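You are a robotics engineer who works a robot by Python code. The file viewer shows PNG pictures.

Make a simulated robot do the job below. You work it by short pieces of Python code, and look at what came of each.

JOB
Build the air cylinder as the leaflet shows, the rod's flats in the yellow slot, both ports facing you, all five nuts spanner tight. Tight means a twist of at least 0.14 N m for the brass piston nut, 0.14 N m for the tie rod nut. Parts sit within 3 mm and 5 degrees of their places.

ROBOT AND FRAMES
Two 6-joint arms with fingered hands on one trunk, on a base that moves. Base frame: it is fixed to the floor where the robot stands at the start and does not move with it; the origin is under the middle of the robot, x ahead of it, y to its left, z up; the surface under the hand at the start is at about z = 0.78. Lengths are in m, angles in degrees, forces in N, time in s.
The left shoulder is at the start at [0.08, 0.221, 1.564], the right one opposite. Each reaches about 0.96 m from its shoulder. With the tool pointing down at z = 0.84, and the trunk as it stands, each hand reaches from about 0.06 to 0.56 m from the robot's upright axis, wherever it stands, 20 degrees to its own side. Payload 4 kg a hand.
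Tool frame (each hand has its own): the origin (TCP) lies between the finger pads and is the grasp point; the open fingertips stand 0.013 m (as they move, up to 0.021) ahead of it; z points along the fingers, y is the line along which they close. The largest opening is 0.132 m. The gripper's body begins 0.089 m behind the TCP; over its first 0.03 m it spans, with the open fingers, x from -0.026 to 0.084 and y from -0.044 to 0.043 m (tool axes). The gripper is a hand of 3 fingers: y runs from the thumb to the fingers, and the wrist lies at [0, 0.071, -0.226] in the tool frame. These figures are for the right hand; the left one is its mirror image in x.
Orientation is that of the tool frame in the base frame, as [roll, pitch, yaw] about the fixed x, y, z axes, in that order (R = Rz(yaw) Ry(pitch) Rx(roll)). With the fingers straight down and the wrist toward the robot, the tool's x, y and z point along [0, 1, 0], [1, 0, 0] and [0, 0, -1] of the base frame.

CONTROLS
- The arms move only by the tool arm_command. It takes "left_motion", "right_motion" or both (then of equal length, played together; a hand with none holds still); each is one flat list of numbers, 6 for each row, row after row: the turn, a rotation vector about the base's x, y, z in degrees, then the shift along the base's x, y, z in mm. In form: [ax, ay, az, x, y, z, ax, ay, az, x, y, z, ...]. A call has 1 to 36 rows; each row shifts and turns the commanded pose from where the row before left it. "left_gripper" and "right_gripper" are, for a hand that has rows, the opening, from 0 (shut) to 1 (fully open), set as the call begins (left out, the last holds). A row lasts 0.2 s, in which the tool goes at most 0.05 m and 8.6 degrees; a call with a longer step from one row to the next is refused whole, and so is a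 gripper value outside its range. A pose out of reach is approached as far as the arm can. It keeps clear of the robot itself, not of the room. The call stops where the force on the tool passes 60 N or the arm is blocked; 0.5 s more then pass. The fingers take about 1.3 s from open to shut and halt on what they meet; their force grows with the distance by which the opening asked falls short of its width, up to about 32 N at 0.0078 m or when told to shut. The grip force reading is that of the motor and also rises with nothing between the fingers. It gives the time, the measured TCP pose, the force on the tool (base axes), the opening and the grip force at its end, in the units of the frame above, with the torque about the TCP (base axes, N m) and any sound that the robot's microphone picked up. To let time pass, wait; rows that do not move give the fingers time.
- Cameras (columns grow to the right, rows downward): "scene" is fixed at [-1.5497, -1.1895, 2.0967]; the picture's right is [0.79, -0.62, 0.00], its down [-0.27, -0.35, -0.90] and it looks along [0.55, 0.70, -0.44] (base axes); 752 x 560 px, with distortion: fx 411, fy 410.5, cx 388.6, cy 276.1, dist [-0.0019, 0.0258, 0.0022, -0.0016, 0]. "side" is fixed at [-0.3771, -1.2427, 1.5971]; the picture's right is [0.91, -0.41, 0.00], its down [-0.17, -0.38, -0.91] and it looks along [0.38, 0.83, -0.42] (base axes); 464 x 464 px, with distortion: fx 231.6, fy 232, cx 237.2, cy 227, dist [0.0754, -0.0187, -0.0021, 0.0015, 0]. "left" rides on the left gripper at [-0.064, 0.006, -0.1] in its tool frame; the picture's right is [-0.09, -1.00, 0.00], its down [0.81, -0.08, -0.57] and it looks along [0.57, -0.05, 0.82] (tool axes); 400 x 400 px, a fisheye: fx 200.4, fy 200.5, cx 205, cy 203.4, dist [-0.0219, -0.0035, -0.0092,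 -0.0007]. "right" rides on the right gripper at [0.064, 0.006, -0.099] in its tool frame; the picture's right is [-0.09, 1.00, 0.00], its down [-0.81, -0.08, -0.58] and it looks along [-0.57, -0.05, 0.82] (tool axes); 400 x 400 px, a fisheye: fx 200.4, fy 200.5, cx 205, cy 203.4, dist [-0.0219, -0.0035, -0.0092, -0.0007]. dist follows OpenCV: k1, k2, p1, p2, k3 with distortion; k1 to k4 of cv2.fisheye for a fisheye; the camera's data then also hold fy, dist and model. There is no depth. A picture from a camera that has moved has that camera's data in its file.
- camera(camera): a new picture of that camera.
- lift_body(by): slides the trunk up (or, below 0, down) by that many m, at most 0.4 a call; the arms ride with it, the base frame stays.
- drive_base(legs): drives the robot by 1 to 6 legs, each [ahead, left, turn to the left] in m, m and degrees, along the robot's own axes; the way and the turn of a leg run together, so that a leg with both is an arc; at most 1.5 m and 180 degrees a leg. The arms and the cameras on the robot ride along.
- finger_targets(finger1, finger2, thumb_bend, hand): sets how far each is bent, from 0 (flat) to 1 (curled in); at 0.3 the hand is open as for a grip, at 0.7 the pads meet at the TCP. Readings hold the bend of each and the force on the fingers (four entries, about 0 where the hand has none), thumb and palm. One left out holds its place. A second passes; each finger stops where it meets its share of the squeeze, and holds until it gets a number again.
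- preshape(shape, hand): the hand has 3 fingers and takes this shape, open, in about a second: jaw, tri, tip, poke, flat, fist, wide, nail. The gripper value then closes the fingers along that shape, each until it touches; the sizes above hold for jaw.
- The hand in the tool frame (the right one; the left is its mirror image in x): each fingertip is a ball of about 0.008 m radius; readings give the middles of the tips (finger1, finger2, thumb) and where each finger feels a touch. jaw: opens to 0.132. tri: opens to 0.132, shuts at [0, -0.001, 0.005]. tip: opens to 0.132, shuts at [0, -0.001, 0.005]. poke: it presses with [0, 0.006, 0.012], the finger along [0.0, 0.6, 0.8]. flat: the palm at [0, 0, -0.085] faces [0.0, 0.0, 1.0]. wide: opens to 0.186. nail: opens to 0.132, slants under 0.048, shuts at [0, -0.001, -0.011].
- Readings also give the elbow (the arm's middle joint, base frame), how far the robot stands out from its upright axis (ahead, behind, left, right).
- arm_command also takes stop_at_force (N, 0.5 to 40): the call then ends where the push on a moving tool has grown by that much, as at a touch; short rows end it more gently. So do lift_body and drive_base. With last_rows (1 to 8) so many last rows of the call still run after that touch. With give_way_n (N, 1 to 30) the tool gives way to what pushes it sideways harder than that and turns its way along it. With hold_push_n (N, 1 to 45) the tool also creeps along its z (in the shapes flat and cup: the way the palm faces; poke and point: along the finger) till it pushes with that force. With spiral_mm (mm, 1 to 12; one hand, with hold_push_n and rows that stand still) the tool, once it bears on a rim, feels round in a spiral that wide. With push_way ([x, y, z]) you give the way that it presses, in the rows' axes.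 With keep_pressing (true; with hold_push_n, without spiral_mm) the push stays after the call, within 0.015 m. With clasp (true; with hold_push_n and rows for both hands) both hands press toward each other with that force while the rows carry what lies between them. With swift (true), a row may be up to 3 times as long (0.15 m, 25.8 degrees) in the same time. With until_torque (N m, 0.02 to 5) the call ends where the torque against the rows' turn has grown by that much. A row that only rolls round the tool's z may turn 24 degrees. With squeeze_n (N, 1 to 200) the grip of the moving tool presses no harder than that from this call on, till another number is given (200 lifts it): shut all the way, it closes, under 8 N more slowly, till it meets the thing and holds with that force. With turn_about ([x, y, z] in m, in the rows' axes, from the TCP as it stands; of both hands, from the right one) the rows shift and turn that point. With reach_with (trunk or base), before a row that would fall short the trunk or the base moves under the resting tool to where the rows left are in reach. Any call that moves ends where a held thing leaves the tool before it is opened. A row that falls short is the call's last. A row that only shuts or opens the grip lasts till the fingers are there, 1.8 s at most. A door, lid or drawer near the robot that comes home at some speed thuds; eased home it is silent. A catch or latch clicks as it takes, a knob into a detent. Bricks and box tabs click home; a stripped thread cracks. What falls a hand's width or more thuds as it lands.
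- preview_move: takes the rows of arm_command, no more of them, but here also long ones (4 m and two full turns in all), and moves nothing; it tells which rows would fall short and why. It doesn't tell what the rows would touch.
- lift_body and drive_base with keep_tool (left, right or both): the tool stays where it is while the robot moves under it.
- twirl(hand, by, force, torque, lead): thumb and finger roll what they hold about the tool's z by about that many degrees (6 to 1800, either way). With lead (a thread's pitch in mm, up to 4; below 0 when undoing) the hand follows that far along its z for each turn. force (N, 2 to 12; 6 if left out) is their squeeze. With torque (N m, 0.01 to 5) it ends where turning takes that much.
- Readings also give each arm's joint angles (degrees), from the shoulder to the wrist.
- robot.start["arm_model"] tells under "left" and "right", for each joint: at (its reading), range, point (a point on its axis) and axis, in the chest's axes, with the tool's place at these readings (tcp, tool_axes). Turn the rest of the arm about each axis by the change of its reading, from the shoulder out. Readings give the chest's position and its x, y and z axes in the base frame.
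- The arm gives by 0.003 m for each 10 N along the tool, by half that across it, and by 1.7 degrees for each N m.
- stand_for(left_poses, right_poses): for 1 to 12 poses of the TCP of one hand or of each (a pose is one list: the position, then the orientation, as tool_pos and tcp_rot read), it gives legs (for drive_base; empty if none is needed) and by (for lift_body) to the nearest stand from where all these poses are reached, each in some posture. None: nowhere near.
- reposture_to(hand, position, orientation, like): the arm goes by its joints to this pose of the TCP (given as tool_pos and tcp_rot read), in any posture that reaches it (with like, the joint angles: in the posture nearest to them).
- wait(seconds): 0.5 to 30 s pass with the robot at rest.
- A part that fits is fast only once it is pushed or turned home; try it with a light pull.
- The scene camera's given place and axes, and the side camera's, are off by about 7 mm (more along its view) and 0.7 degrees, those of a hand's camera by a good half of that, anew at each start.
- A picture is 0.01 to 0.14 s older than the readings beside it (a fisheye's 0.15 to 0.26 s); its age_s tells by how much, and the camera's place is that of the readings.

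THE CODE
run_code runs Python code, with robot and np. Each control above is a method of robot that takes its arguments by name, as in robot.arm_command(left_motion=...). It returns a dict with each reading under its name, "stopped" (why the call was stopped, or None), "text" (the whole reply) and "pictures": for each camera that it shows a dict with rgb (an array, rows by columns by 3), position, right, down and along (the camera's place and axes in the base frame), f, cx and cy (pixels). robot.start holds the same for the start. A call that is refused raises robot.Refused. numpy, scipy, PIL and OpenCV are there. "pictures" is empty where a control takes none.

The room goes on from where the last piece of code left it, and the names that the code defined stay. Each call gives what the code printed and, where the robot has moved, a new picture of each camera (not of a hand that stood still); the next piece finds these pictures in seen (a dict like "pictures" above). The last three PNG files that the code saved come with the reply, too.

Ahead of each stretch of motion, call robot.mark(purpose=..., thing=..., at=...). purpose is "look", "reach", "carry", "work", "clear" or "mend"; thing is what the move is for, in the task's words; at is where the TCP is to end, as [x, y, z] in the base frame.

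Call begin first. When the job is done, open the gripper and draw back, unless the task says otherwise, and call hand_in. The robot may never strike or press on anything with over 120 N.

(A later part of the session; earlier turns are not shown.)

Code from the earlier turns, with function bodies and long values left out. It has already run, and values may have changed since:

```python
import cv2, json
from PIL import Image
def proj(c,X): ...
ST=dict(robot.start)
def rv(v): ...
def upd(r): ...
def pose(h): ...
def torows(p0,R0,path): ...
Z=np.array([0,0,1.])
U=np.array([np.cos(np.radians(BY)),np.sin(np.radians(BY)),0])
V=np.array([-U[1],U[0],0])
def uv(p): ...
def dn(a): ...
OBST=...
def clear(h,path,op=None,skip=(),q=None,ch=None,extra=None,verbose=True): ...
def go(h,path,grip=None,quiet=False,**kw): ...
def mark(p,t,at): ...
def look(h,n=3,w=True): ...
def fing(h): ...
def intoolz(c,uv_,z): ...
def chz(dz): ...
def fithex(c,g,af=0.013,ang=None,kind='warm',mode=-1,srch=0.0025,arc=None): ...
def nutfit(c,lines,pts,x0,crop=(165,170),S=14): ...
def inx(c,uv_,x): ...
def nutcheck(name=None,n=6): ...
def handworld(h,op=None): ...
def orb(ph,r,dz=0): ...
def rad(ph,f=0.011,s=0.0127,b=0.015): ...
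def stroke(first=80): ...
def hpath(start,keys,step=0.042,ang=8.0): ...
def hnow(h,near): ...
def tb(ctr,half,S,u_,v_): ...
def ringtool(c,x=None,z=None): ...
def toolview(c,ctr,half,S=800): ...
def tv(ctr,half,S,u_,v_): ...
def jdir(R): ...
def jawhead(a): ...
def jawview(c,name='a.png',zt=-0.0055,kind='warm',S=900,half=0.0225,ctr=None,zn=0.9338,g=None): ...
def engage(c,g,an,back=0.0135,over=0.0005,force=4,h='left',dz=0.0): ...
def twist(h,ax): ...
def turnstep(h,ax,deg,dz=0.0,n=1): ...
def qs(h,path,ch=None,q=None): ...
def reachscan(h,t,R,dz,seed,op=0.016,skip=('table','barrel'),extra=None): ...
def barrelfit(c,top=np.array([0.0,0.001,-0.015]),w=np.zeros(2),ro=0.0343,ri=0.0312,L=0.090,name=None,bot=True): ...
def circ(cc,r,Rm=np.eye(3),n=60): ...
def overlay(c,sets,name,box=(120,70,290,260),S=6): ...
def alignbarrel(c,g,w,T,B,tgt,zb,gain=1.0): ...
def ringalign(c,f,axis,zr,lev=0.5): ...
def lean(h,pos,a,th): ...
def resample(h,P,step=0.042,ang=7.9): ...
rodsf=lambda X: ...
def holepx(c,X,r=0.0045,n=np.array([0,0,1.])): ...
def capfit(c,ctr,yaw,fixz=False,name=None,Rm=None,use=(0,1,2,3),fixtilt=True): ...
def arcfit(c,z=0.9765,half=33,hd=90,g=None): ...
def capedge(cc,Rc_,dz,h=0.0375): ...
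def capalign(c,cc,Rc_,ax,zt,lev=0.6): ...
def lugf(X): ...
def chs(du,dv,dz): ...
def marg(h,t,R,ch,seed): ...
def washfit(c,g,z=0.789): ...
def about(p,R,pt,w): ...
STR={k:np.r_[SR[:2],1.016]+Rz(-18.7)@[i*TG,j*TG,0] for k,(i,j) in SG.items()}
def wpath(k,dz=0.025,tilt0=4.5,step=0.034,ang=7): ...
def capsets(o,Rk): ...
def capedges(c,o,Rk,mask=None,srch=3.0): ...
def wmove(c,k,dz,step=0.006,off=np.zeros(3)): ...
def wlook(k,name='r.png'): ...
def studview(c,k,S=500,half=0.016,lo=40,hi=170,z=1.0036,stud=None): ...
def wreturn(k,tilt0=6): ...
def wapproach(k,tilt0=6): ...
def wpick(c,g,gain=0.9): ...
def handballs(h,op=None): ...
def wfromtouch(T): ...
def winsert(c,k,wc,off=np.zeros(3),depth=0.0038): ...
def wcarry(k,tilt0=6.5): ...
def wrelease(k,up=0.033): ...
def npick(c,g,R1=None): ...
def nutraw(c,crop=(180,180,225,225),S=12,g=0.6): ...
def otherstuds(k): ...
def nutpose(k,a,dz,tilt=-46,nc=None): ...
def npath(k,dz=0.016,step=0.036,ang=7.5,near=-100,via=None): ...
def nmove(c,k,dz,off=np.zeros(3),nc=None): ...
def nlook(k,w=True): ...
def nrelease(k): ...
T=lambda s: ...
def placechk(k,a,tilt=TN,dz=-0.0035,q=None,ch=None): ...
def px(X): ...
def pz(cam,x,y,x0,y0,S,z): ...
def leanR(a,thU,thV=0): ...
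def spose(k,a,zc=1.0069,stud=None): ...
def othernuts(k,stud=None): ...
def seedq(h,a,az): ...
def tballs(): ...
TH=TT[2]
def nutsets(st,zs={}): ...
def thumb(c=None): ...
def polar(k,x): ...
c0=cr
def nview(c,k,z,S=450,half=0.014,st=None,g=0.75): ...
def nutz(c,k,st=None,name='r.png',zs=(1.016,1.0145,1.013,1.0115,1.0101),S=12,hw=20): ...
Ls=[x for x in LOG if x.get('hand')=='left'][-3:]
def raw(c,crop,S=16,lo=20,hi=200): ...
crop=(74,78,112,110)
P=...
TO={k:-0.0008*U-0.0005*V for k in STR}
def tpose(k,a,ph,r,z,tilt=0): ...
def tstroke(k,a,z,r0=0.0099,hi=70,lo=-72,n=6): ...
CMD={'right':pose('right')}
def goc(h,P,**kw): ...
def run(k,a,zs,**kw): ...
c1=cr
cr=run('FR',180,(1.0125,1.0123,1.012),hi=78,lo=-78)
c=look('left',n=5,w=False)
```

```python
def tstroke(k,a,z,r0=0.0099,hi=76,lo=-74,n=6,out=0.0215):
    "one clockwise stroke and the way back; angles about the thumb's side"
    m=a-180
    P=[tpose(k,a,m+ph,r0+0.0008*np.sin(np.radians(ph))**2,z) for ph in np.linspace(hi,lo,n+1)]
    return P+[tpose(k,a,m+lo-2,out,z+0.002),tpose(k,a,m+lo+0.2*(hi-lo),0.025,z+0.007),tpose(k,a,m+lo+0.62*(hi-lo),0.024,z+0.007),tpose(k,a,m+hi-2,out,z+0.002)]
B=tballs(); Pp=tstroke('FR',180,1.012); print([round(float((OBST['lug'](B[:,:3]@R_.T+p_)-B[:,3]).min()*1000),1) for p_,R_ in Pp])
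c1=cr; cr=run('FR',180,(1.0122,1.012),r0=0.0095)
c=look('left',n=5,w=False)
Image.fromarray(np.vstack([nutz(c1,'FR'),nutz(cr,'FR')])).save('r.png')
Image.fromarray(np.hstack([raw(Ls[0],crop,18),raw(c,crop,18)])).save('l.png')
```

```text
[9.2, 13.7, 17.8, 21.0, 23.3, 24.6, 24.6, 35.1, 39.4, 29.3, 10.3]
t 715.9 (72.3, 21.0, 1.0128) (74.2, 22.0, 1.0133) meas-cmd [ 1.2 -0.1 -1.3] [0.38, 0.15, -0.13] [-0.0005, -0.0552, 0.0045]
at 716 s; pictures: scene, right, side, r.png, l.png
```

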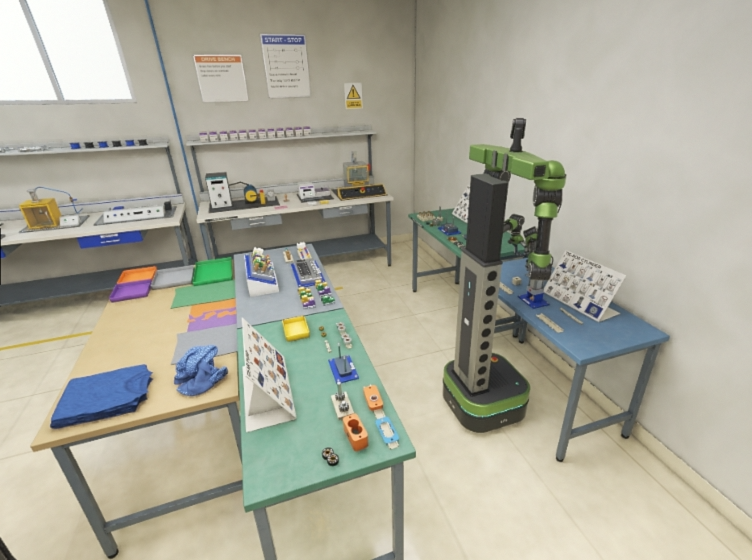

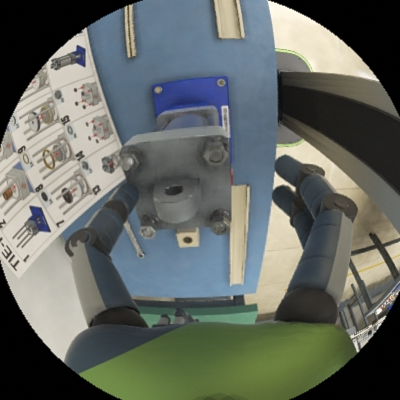

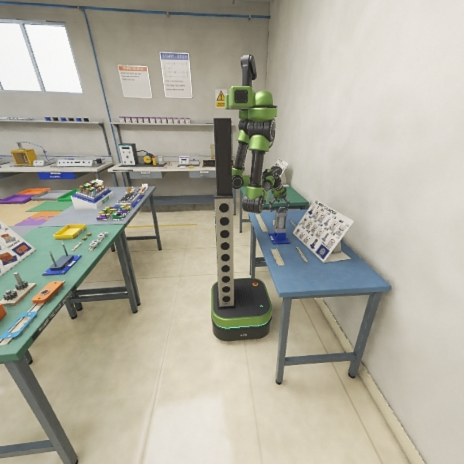

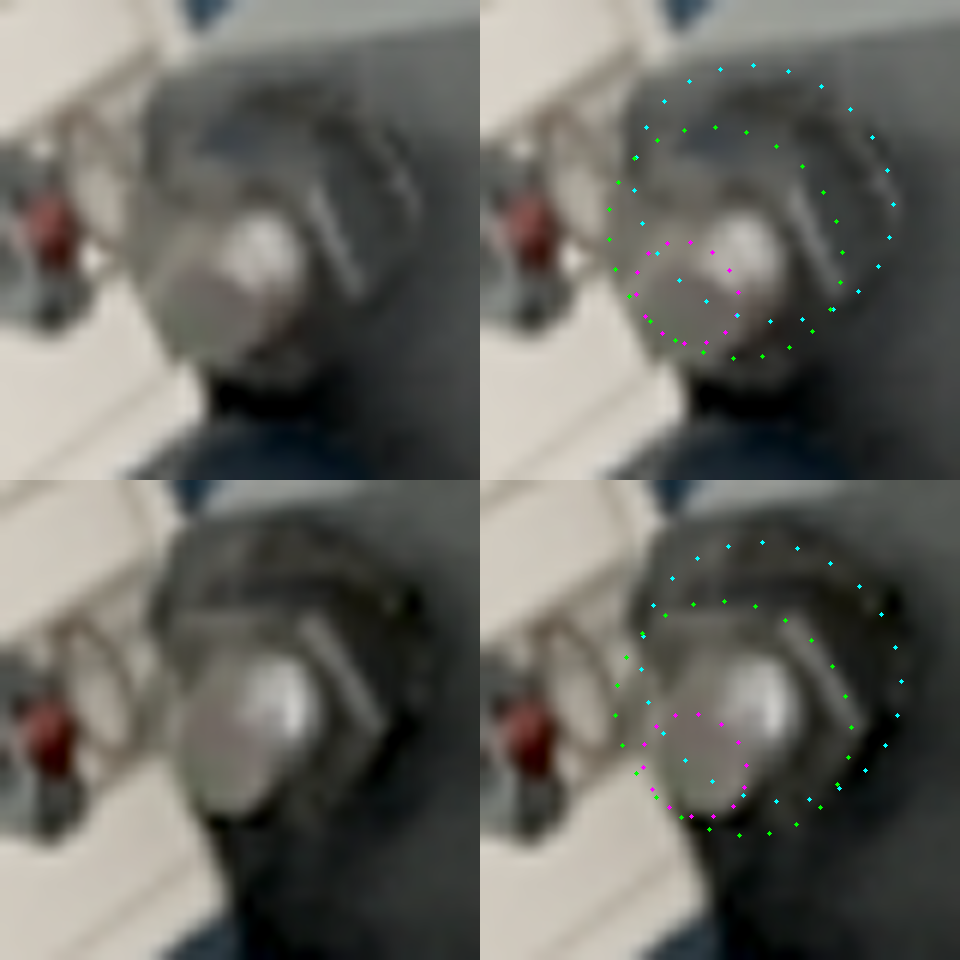

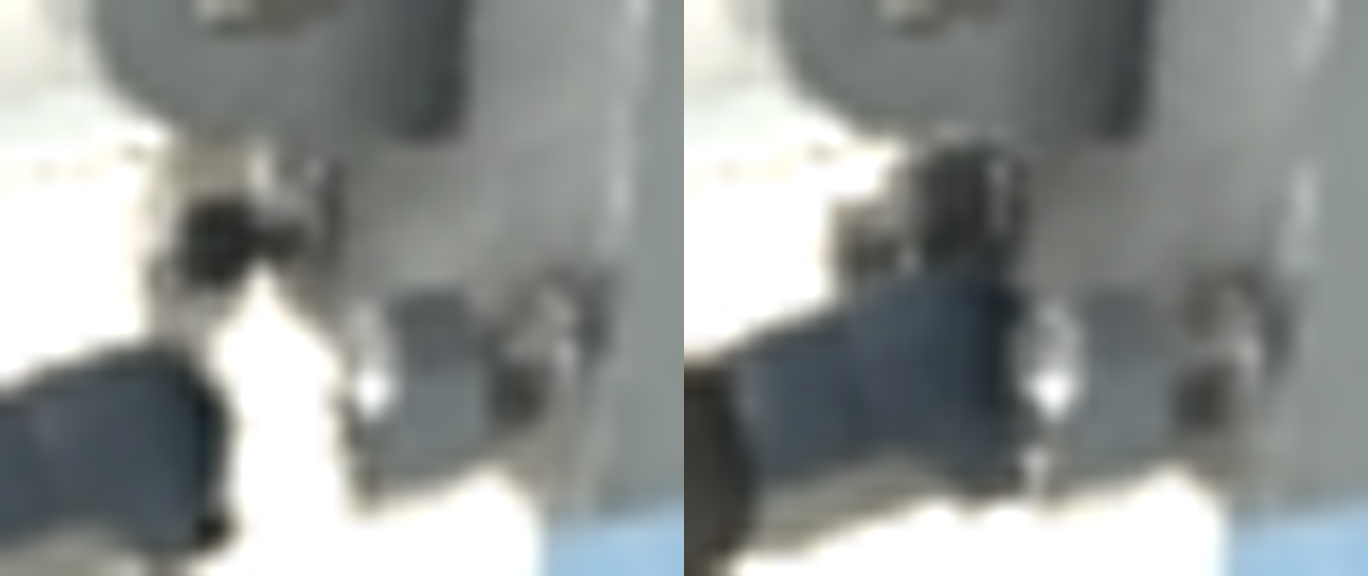

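```python
c1=cr; cr=run('FR',180,(1.012,),r0=0.0095)
c=look('left',n=5,w=False)
Image.fromarray(np.vstack([nutz(c1,'FR'),nutz(cr,'FR')])).save('r.png')
Image.fromarray(np.hstack([nview(c1,'FR',1.0101,S=600),nview(cr,'FR',1.0101,S=600)])).save('a.png')
```

```text
t 719.1 (72.4, 21.2, 1.0133) (73.9, 22.4, 1.0128) meas-cmd [ 1.3  0.1 -1. ] [-0.02, 0.05, 0.41] [-0.0005, -0.0552, 0.0045]
at 719 s; pictures: scene, side, r.png, a.png
```

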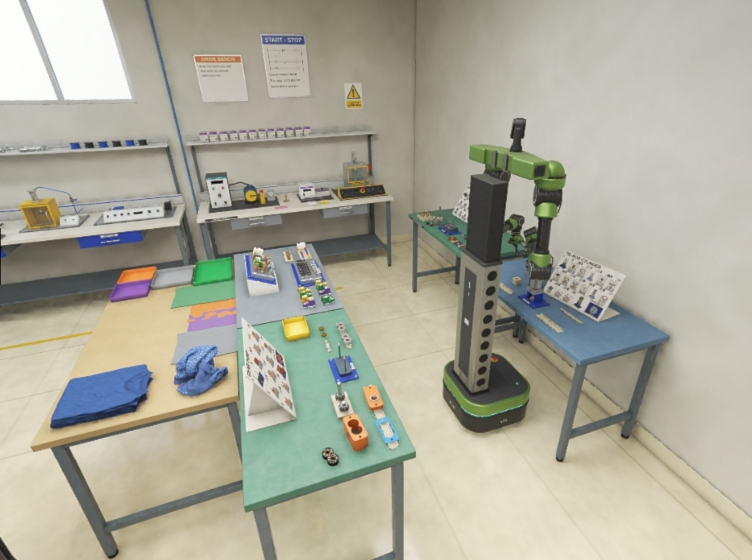

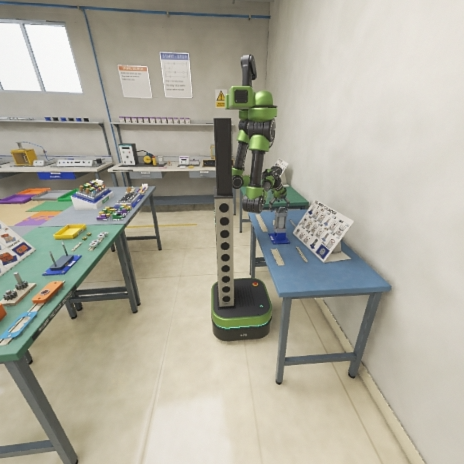

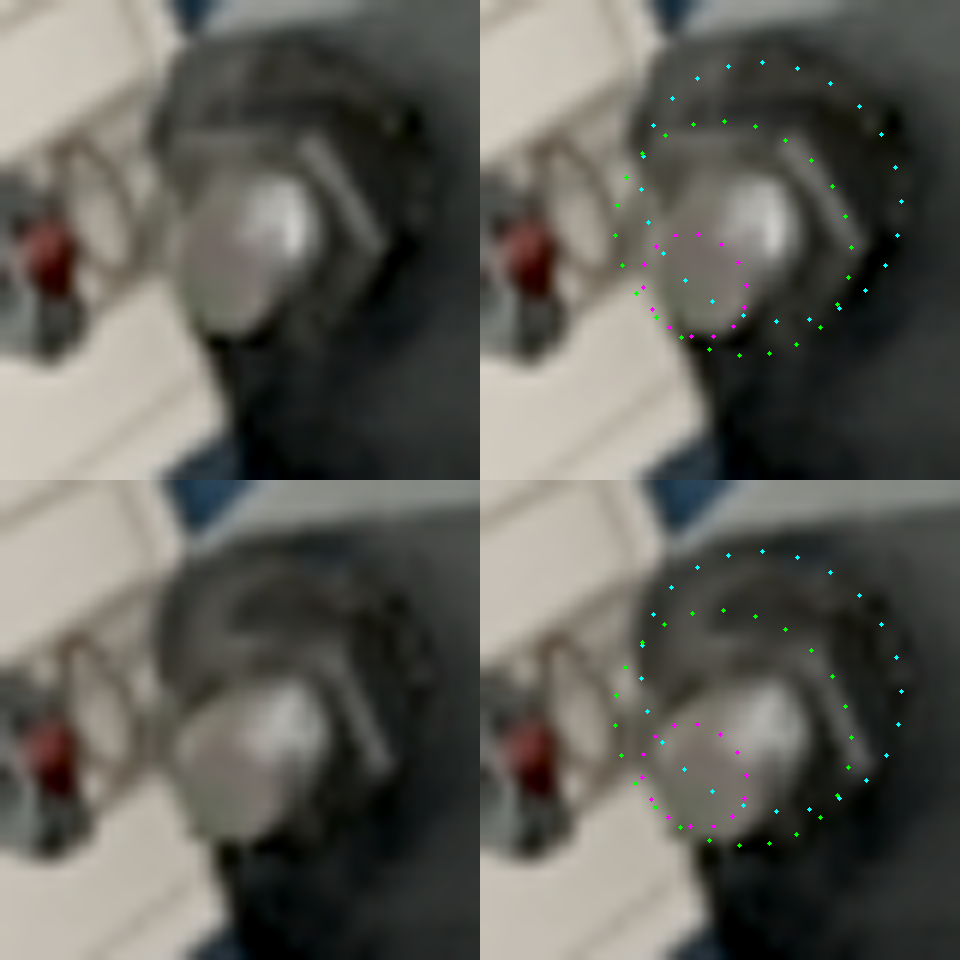

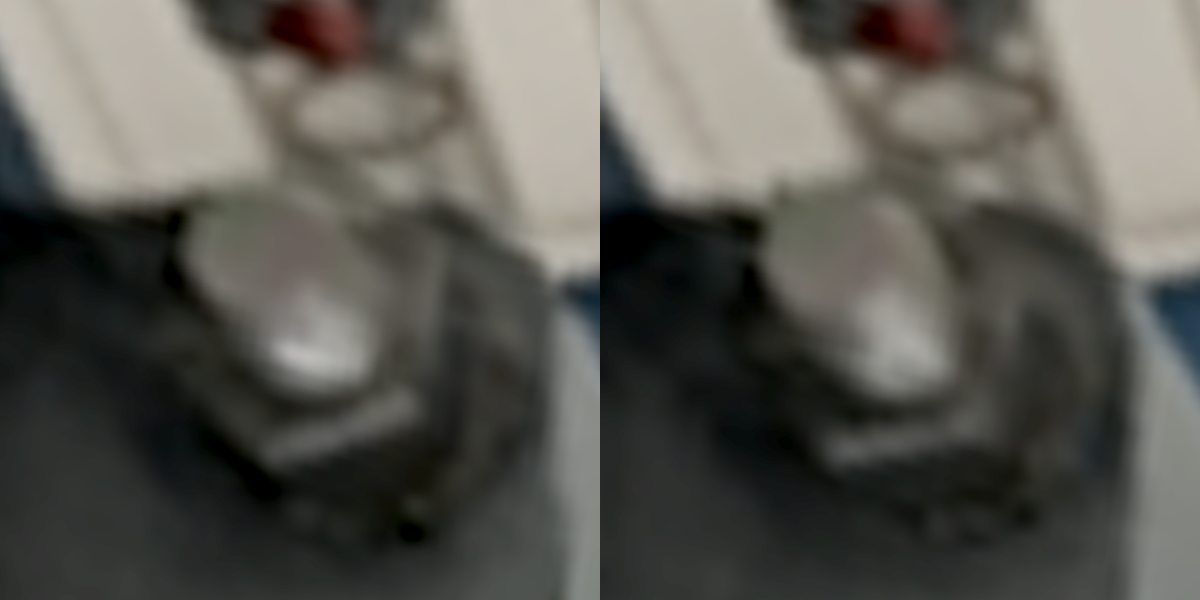

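```python
c1=cr; cr=run('FR',180,(1.012,),r0=0.0095)
c=look('left',n=5,w=False)
Image.fromarray(np.hstack([nview(c1,'FR',1.0101,S=600),nview(cr,'FR',1.0101,S=600)])).save('a.png')
Image.fromarray(np.hstack([raw(Ls[0],crop,18),raw(c,crop,18)])).save('l.png')
```

```text
t 722.3 (74.2, 20.8, 1.0144) (75.8, 21.7, 1.0142) meas-cmd [ 0.5 -0.2  0.1] [0.02, 0.08, 0.1] [0.0002, -0.0556, 0.0045]
at 722 s; pictures: scene, side, a.png, l.png
```

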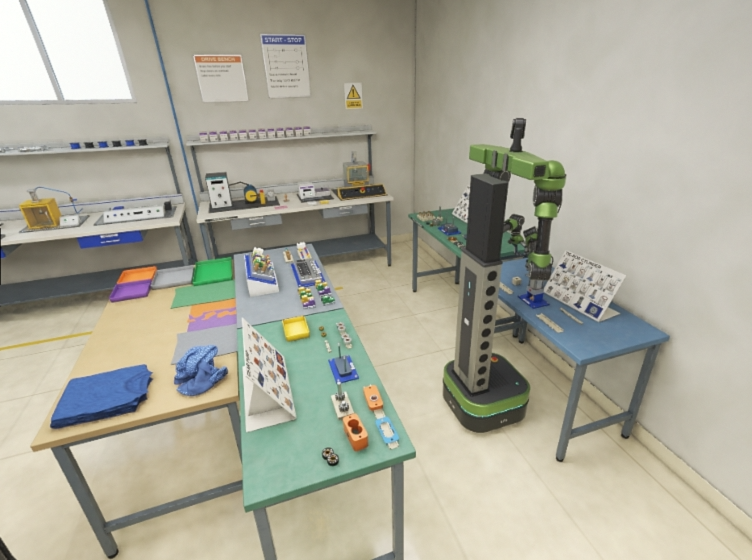

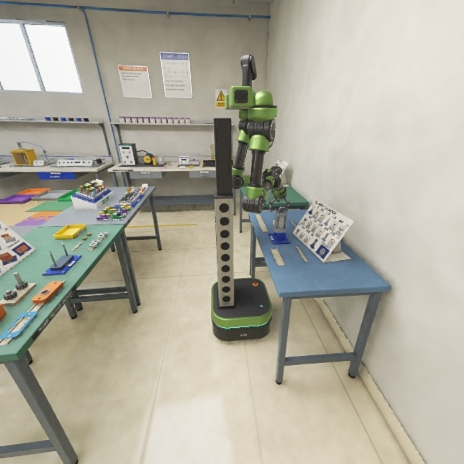

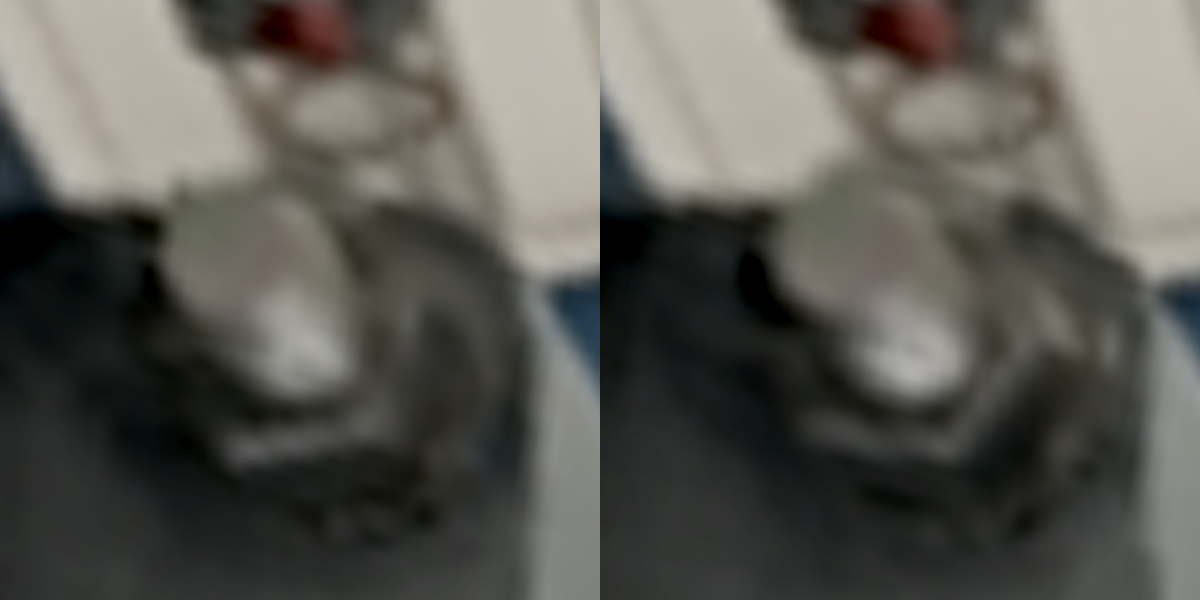

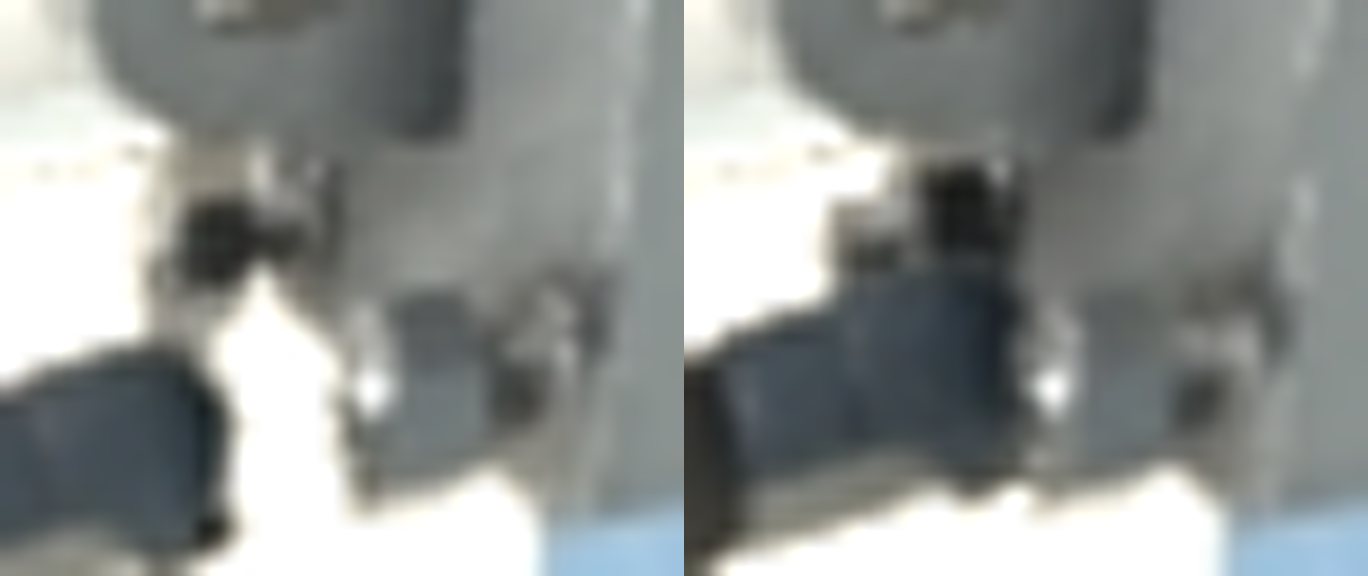

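```python
c1=cr; Pp=tstroke('FR',180,1.0110,r0=0.0093,hi=70,lo=-74)
r=goc('right',Pp[:4]); cm=look('right',n=5); print(polar('FR',thumb()),polar('FR',thumb(cm)),ST['right_mean force']); fing('right')
c=look('left',n=5,w=False)
Image.fromarray(np.hstack([nview(c1,'FR',1.0101,S=600),nview(cm,'FR',1.0101,S=600)])).save('a.png')
Image.fromarray(np.hstack([raw(Ls[0],crop,18),raw(c,crop,18)])).save('l.png')
```

```text
(-2.4, 10.8, 1.0091) (2.5, 10.7, 1.0101) [3.13, 0.04, 0.01]
 tips [[0.0115, 0.0539, 0.0051], [-0.0122, 0.0535, 0.0047], [-0.0001, -0.0568, 0.0039]] ff [0.0, 0.0, 0.1, 0.0, 3.6, 0.0] bend [0.42, 0.42, 0.42] {'right_touch': [None, None, [-0.0016, -0.05, 0.0051]]}
at 724 s; pictures: scene, right, side, a.png, l.png
```

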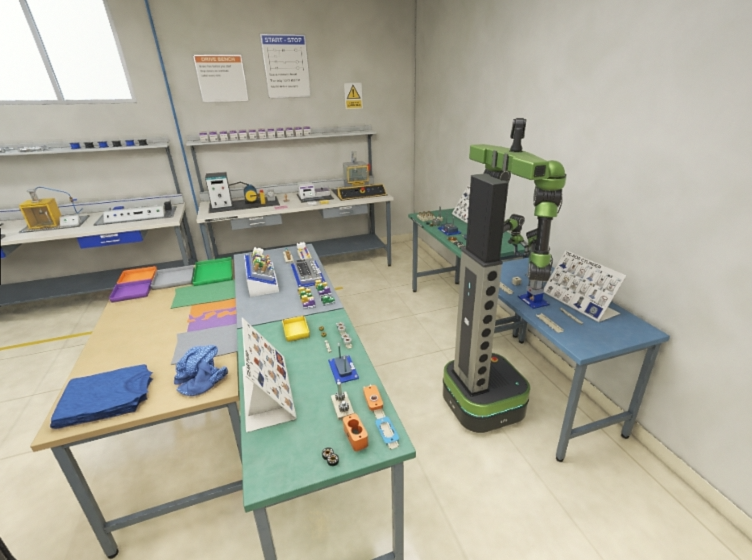

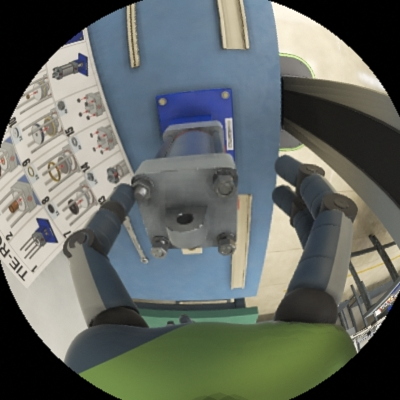

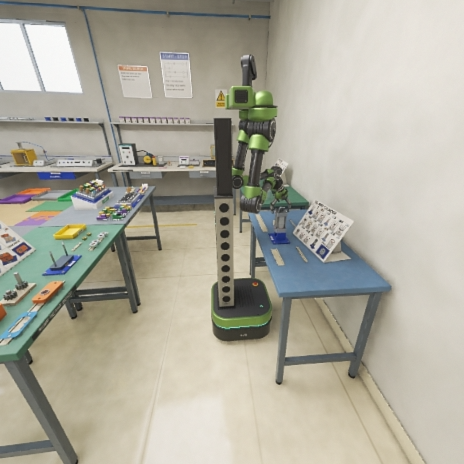

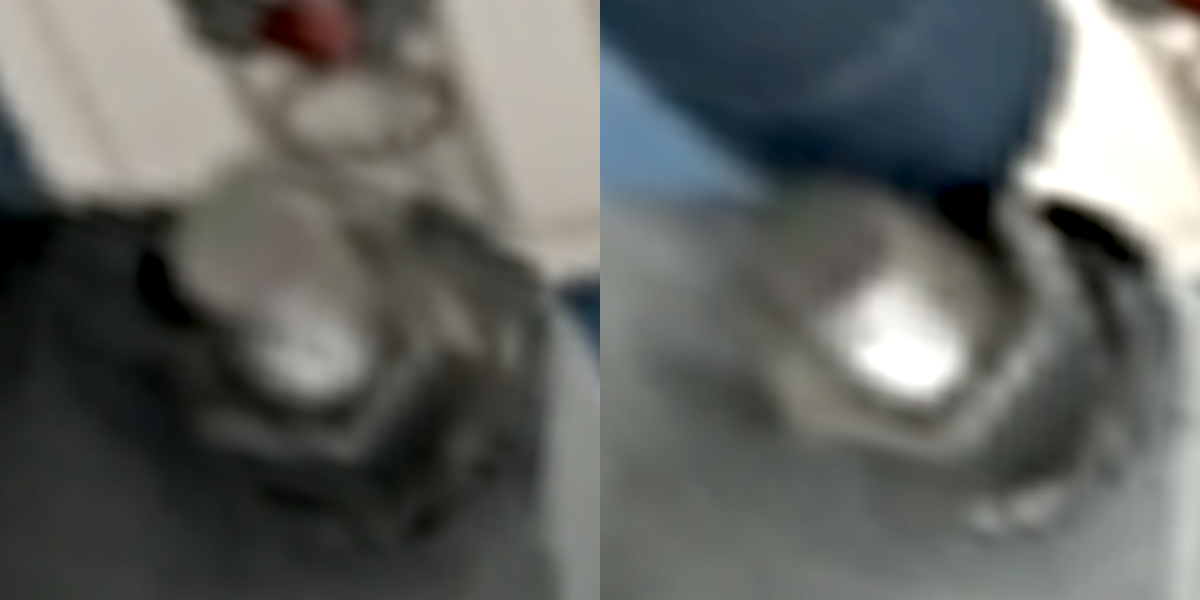

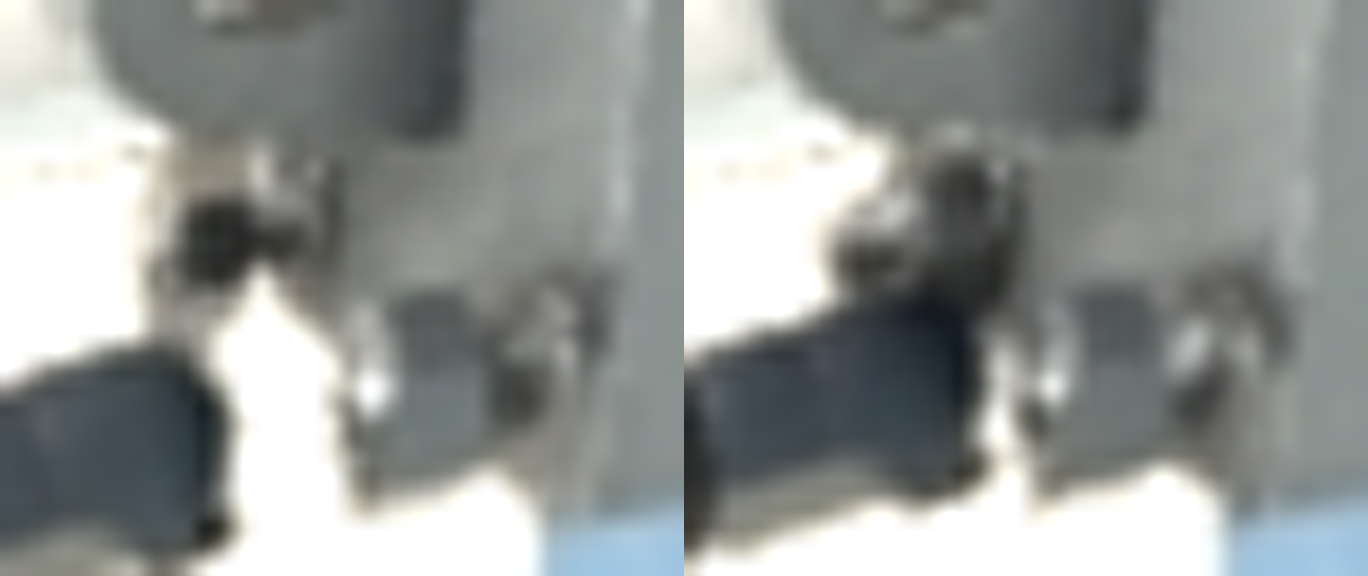

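```python
r=goc('right',Pp[4:]); cr=look('right',n=5); print(polar('FR',thumb()),polar('FR',thumb(cr)),ST['right_mean force'])
c=look('left',n=5,w=False)
Image.fromarray(np.hstack([nview(c1,'FR',1.0101,S=600),nview(cr,'FR',1.0101,S=600)])).save('a.png')
Image.fromarray(np.hstack([raw(Ls[0],crop,18),raw(c,crop,18)])).save('l.png')
```

```text
(66.9, 20.7, 1.0144) (67.6, 21.9, 1.0136) [0.16, -0.51, -0.09]
at 727 s; pictures: scene, right, side, a.png, l.png
```

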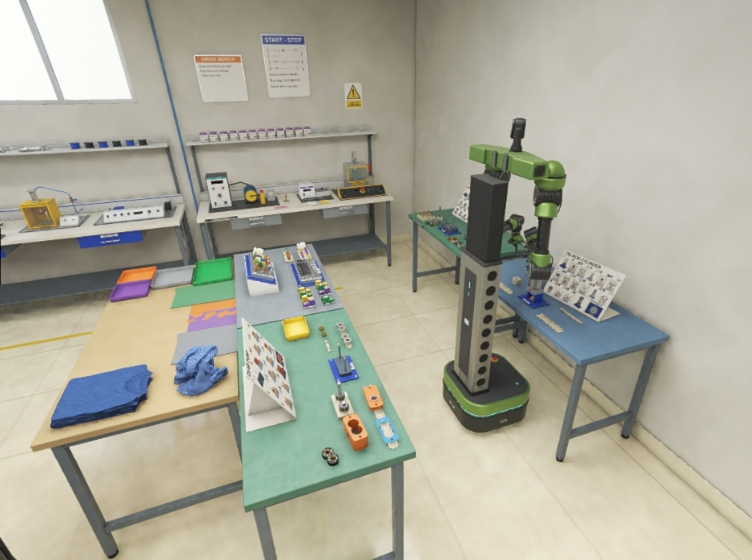

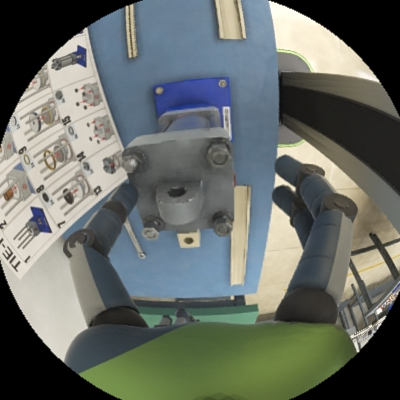

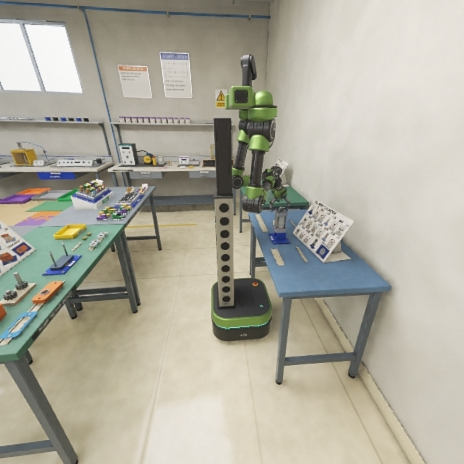

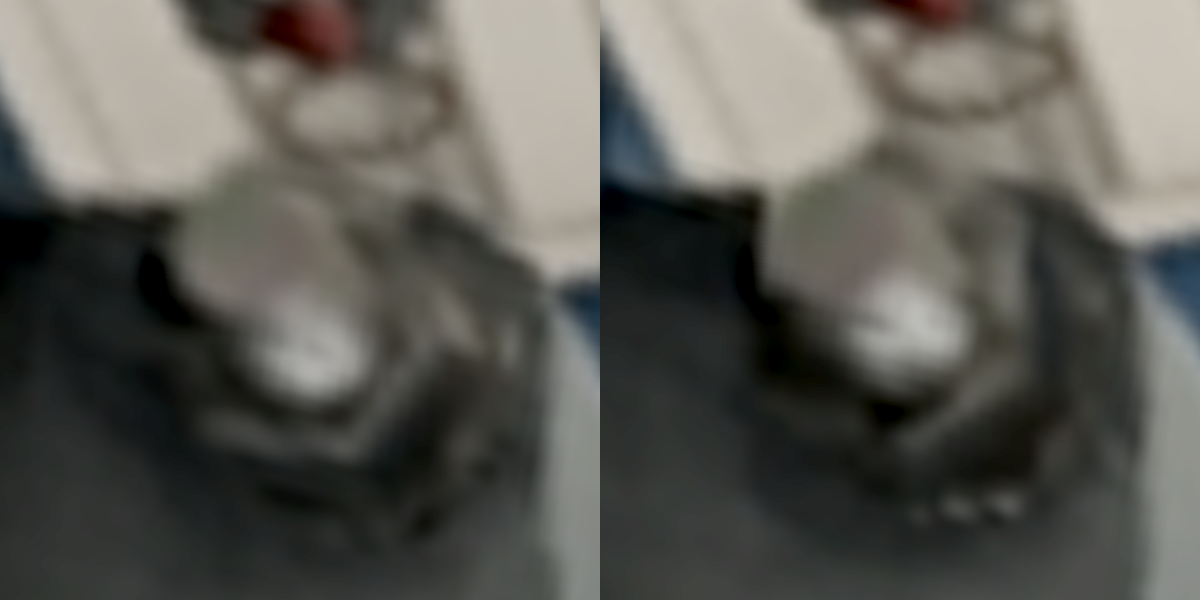

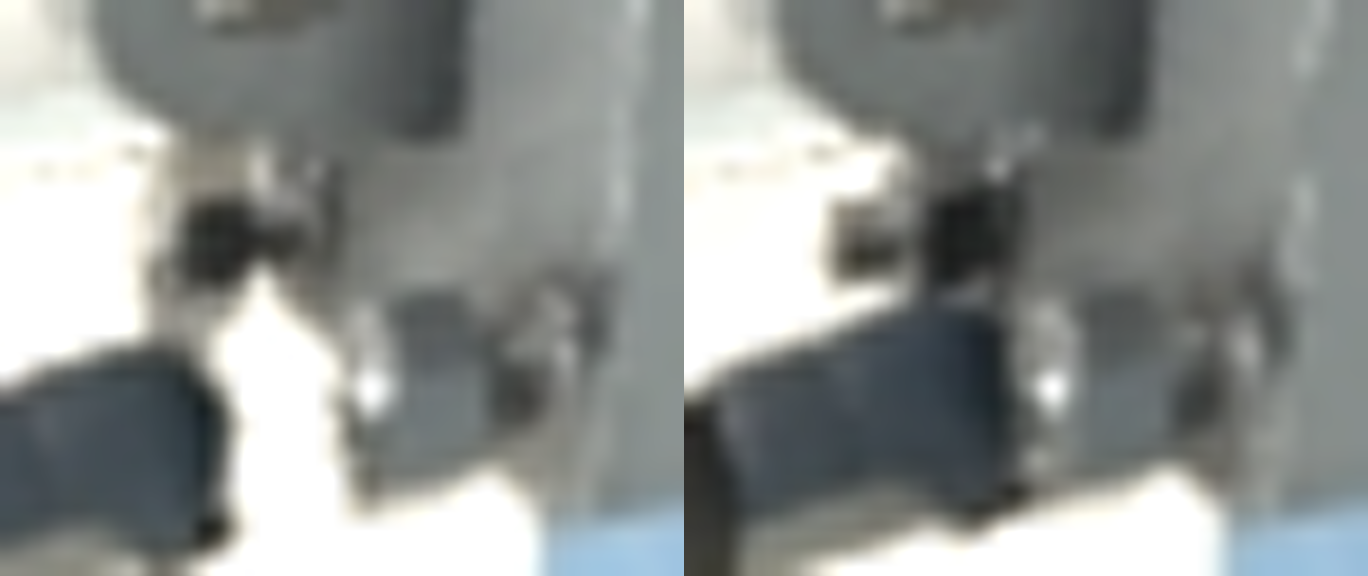

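```python
c1=cr; cr=run('FR',180,(1.011,1.011),r0=0.0088,hi=74,lo=-74)
c=look('left',n=5,w=False)
Image.fromarray(np.hstack([nview(c1,'FR',1.0101,S=600),nview(cr,'FR',1.0101,S=600)])).save('a.png')
Image.fromarray(np.hstack([raw(Ls[0],crop,18),raw(c,crop,18)])).save('l.png')
```

```text
t 732.0 (71.6, 21.2, 1.0128) (74.0, 22.2, 1.0129) meas-cmd [ 0.8  0.1 -0.3] [-0.12, -0.09, 0.12] [-0.0002, -0.0547, 0.0053]
at 732 s; pictures: scene, side, a.png, l.png
```

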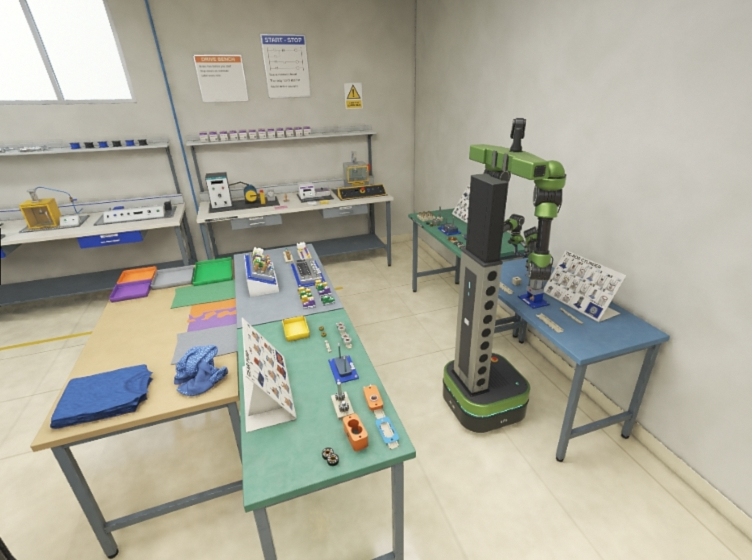

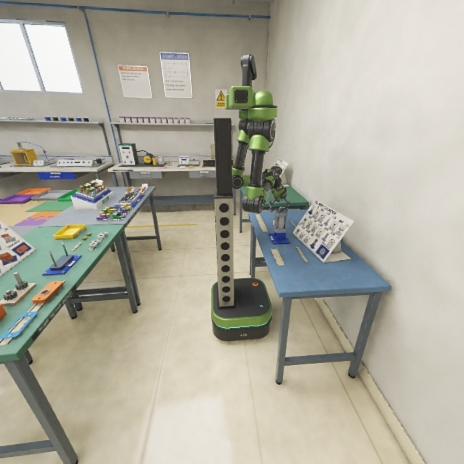

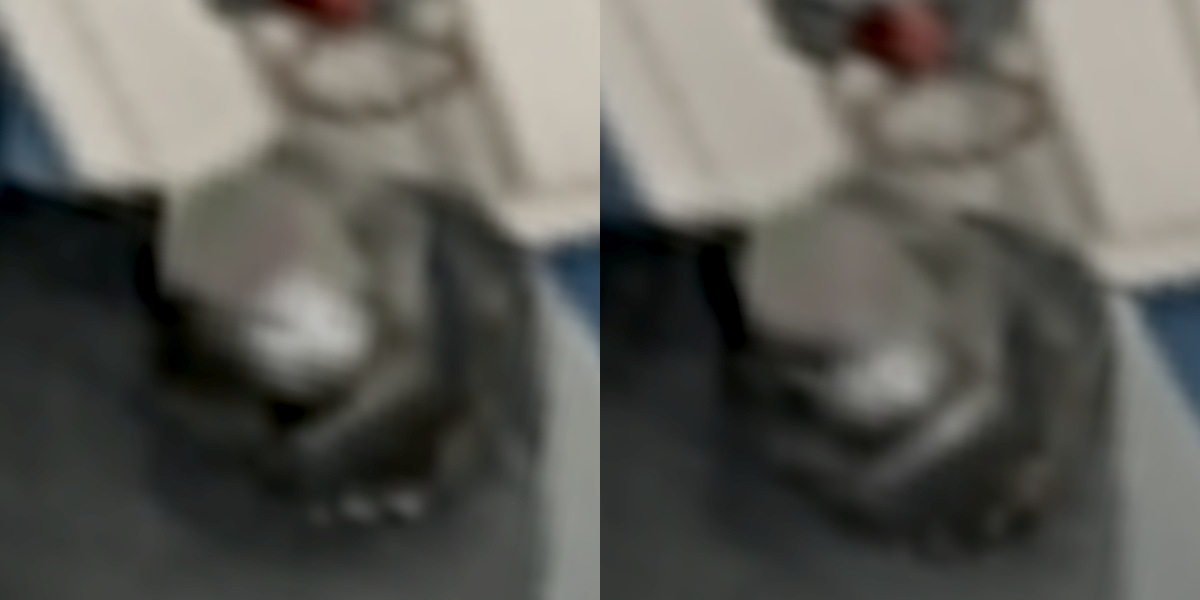

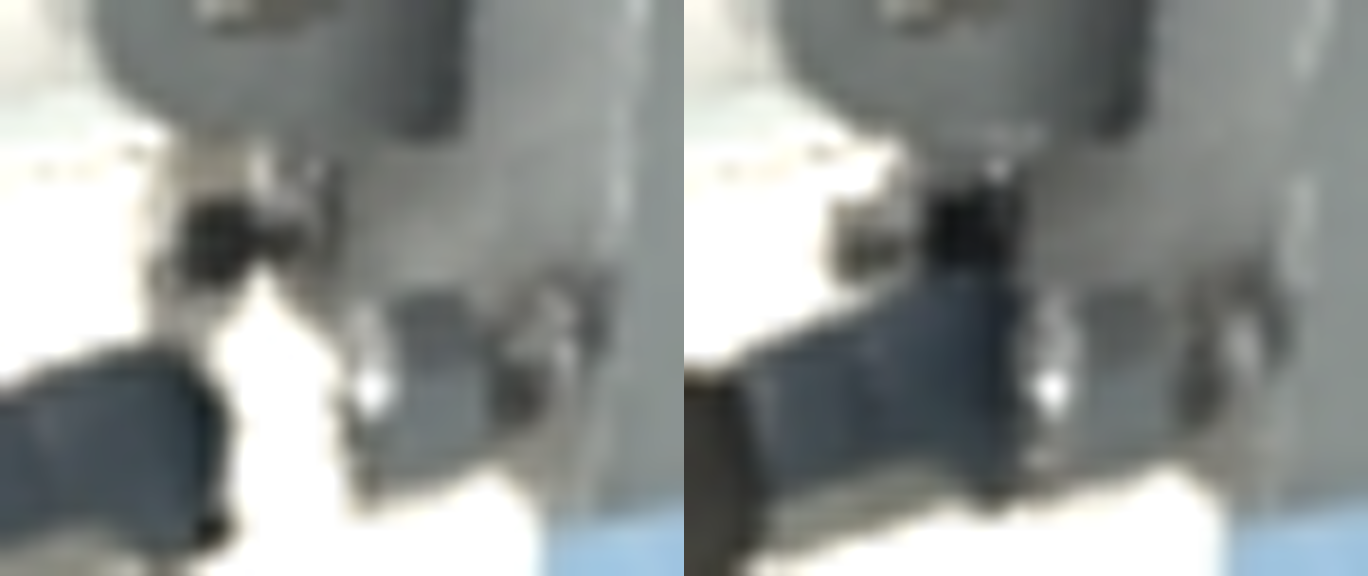

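```python
FLAT={'FR':33.0}
mark('work','tie rod nut',tpose('FL',180,0,0.012,1.012)[0])
P0_=[tpose('FL',180,-45,0.027,1.018),tpose('FL',180,20,0.024,1.020),tpose('FL',180,72,0.0215,1.015)]
kw=dict(r0=0.009,hi=76,lo=-74)
P=P0_+sum([tstroke('FL',180,z,**kw) for z in (1.013,1.0128,1.0125)],[])
B=tballs(); print(min(float((OBST['lug'](B[:,:3]@R_.T+p_)-B[:,3]).min()*1000) for p_,R_ in P)); clear('right',P[:14],skip=('right hand',))
cL0=c; r=goc('right',P); cr=look('right',n=5); print(polar('FL',thumb()),polar('FL',thumb(cr)),np.round(uv(pose('right')[0]-CMD['right'][0])*1000,1),ST['right_mean force'],ST['right_fingertips'][2])
c=look('left',n=5,w=False)
Image.fromarray(nutz(cr,'FL')).save('r.png'); crop=(80,80,118,112)
Image.fromarray(np.hstack([raw(cL0,crop,18),raw(c,crop,18)])).save('l.png')
```

```text
9.522590920328918
right 14 rows; ikerr 0.0 jump 4 margin 20 [ -66  -12    0  122  -36  -91 -121] {'cage': (-0.006, 9), 'barrel': (0.026, 9), 'lug': (0.009, 10), 'cap': (-0.002, 9)}
(73.1, 20.8, 1.0151) (74.4, 22.0, 1.0145) [ 0.9 -0.4  0.5] [0.09, 0.11, 0.13] [-0.0002, -0.0547, 0.0053]
at 740 s; pictures: scene, right, side, r.png, l.png
```

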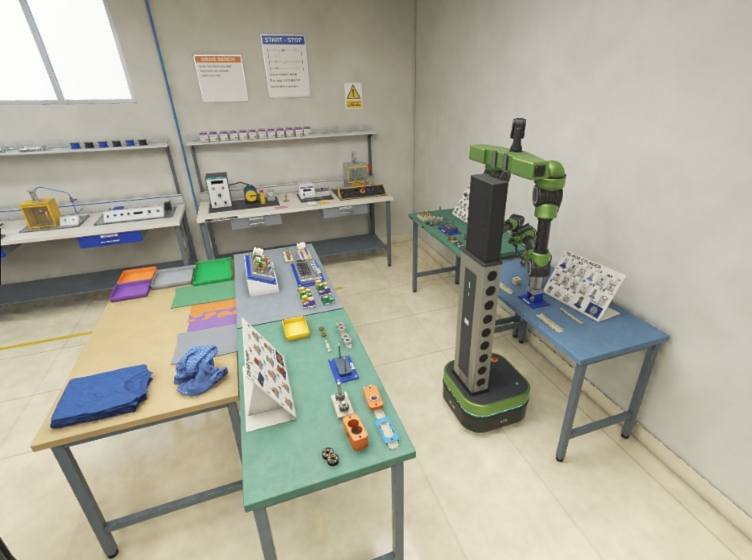

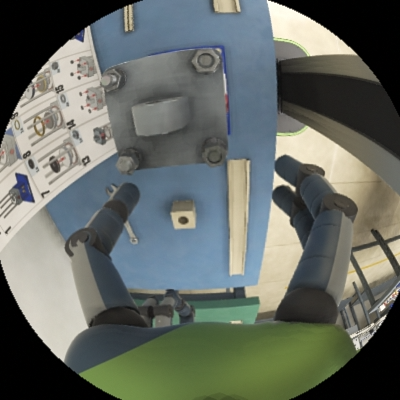

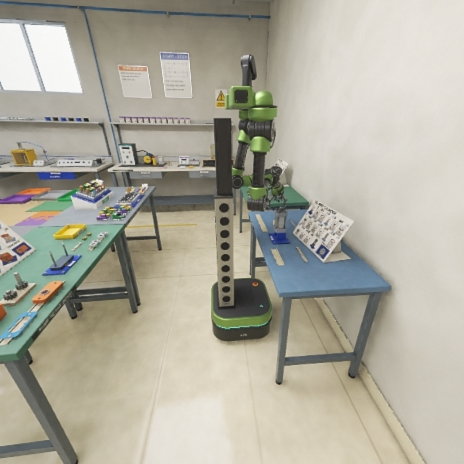

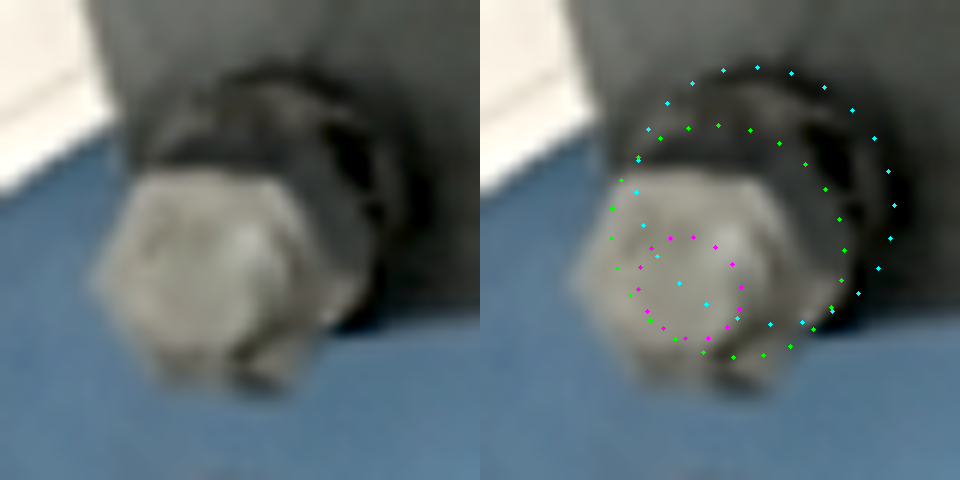

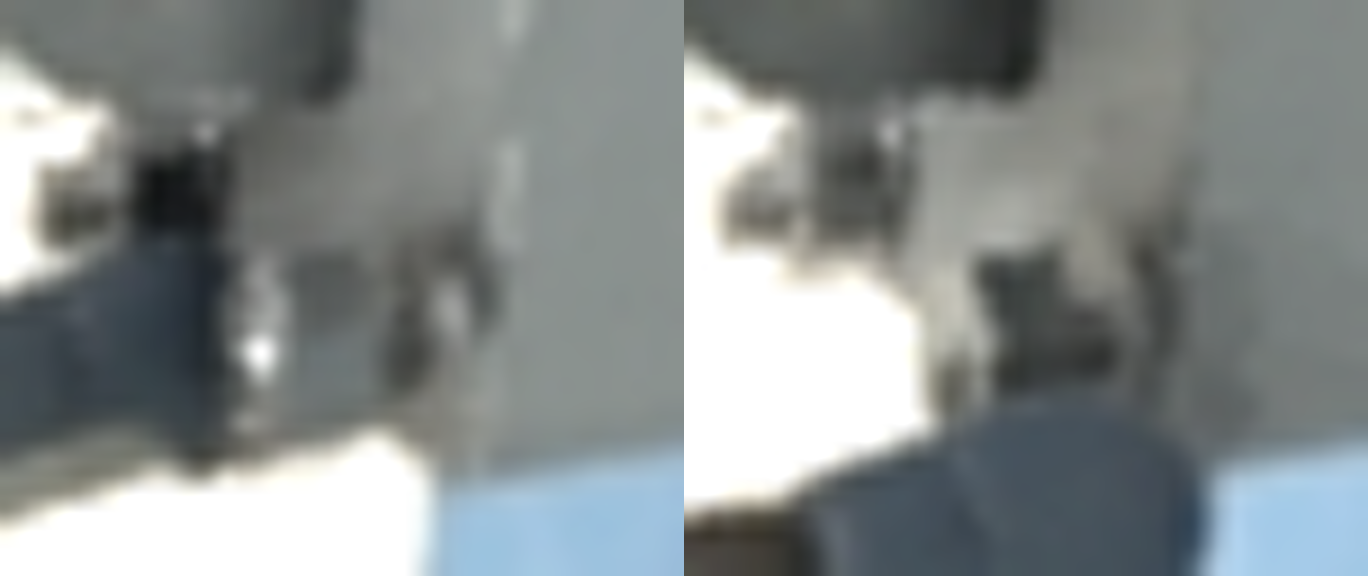

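```python
Pp=tstroke('FL',180,1.0128,**kw); views=[nview(cr,'FL',1.015,S=300,half=0.016)]
for grp in ([0],[1],[2],[3],[4],[5,6],[7],[8,9,10]):
    r=goc('right',[Pp[i] for i in grp]); cm=look('right',n=2,w=False) if False else look('right',n=2)
    print(grp,polar('FL',thumb()),np.round(uv(ST['right_mean force']),1),ST['right_fingertips'][2],ST['right_finger forces'][4],ST['right_touch'][2])
    views.append(nview(cm,'FL',1.015,S=300,half=0.016))
cr=cm
Image.fromarray(cv2.resize(np.vstack([np.hstack(views[i:i+3]) for i in (0,3,6)]),None,fx=1.4,fy=1.4,interpolation=cv2.INTER_CUBIC)).save('a.png')
```

```text
[0] (83.1, 12.3, 1.0128) [ 0.5  5.  -1.1] [0.0005, -0.0562, 0.0047] 4.6 [0.0067, -0.0542, 0.0023]
[1] (58.5, 11.3, 1.0123) [0.5 4.7 0.5] [-0.0002, -0.0553, 0.004] 4.7 [0.006, -0.0519, 0.0026]
[2] (26.3, 11.1, 1.0134) [ 3.2  4.  -0.6] [-0.0004, -0.0566, 0.0039] 5.1 [0.0043, -0.0509, 0.0045]
[3] (6.9, 11.4, 1.0124) [ 5.6  3.3 -0.1] [-0.0004, -0.0566, 0.0039] 6.4 [0.0012, -0.05, 0.0039]
[4] (-21.9, 11.4, 1.0122) [ 8.1  1.4 -0.4] [0.0006, -0.0556, 0.0039] 7.9 [-0.0016, -0.0503, 0.0039]
[5, 6] (-79.6, 13.4, 1.0127) [-0.2 -4.6  1. ] [0.0002, -0.049, 0.0049] 4.7 [-0.0048, -0.0505, 0.0064]
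[7] (-79.3, 21.9, 1.0147) [-0.2 -0.2 -0.5] [-0.0006, -0.0555, 0.004] 0.0 [-0.0048, -0.0505, 0.0064]
[8, 9, 10] (72.7, 20.1, 1.0144) [0.1 0.2 0.4] [-0.0006, -0.0555, 0.004] 0.0 [-0.0048, -0.0505, 0.0064]
at 751 s; pictures: scene, side, a.png
```

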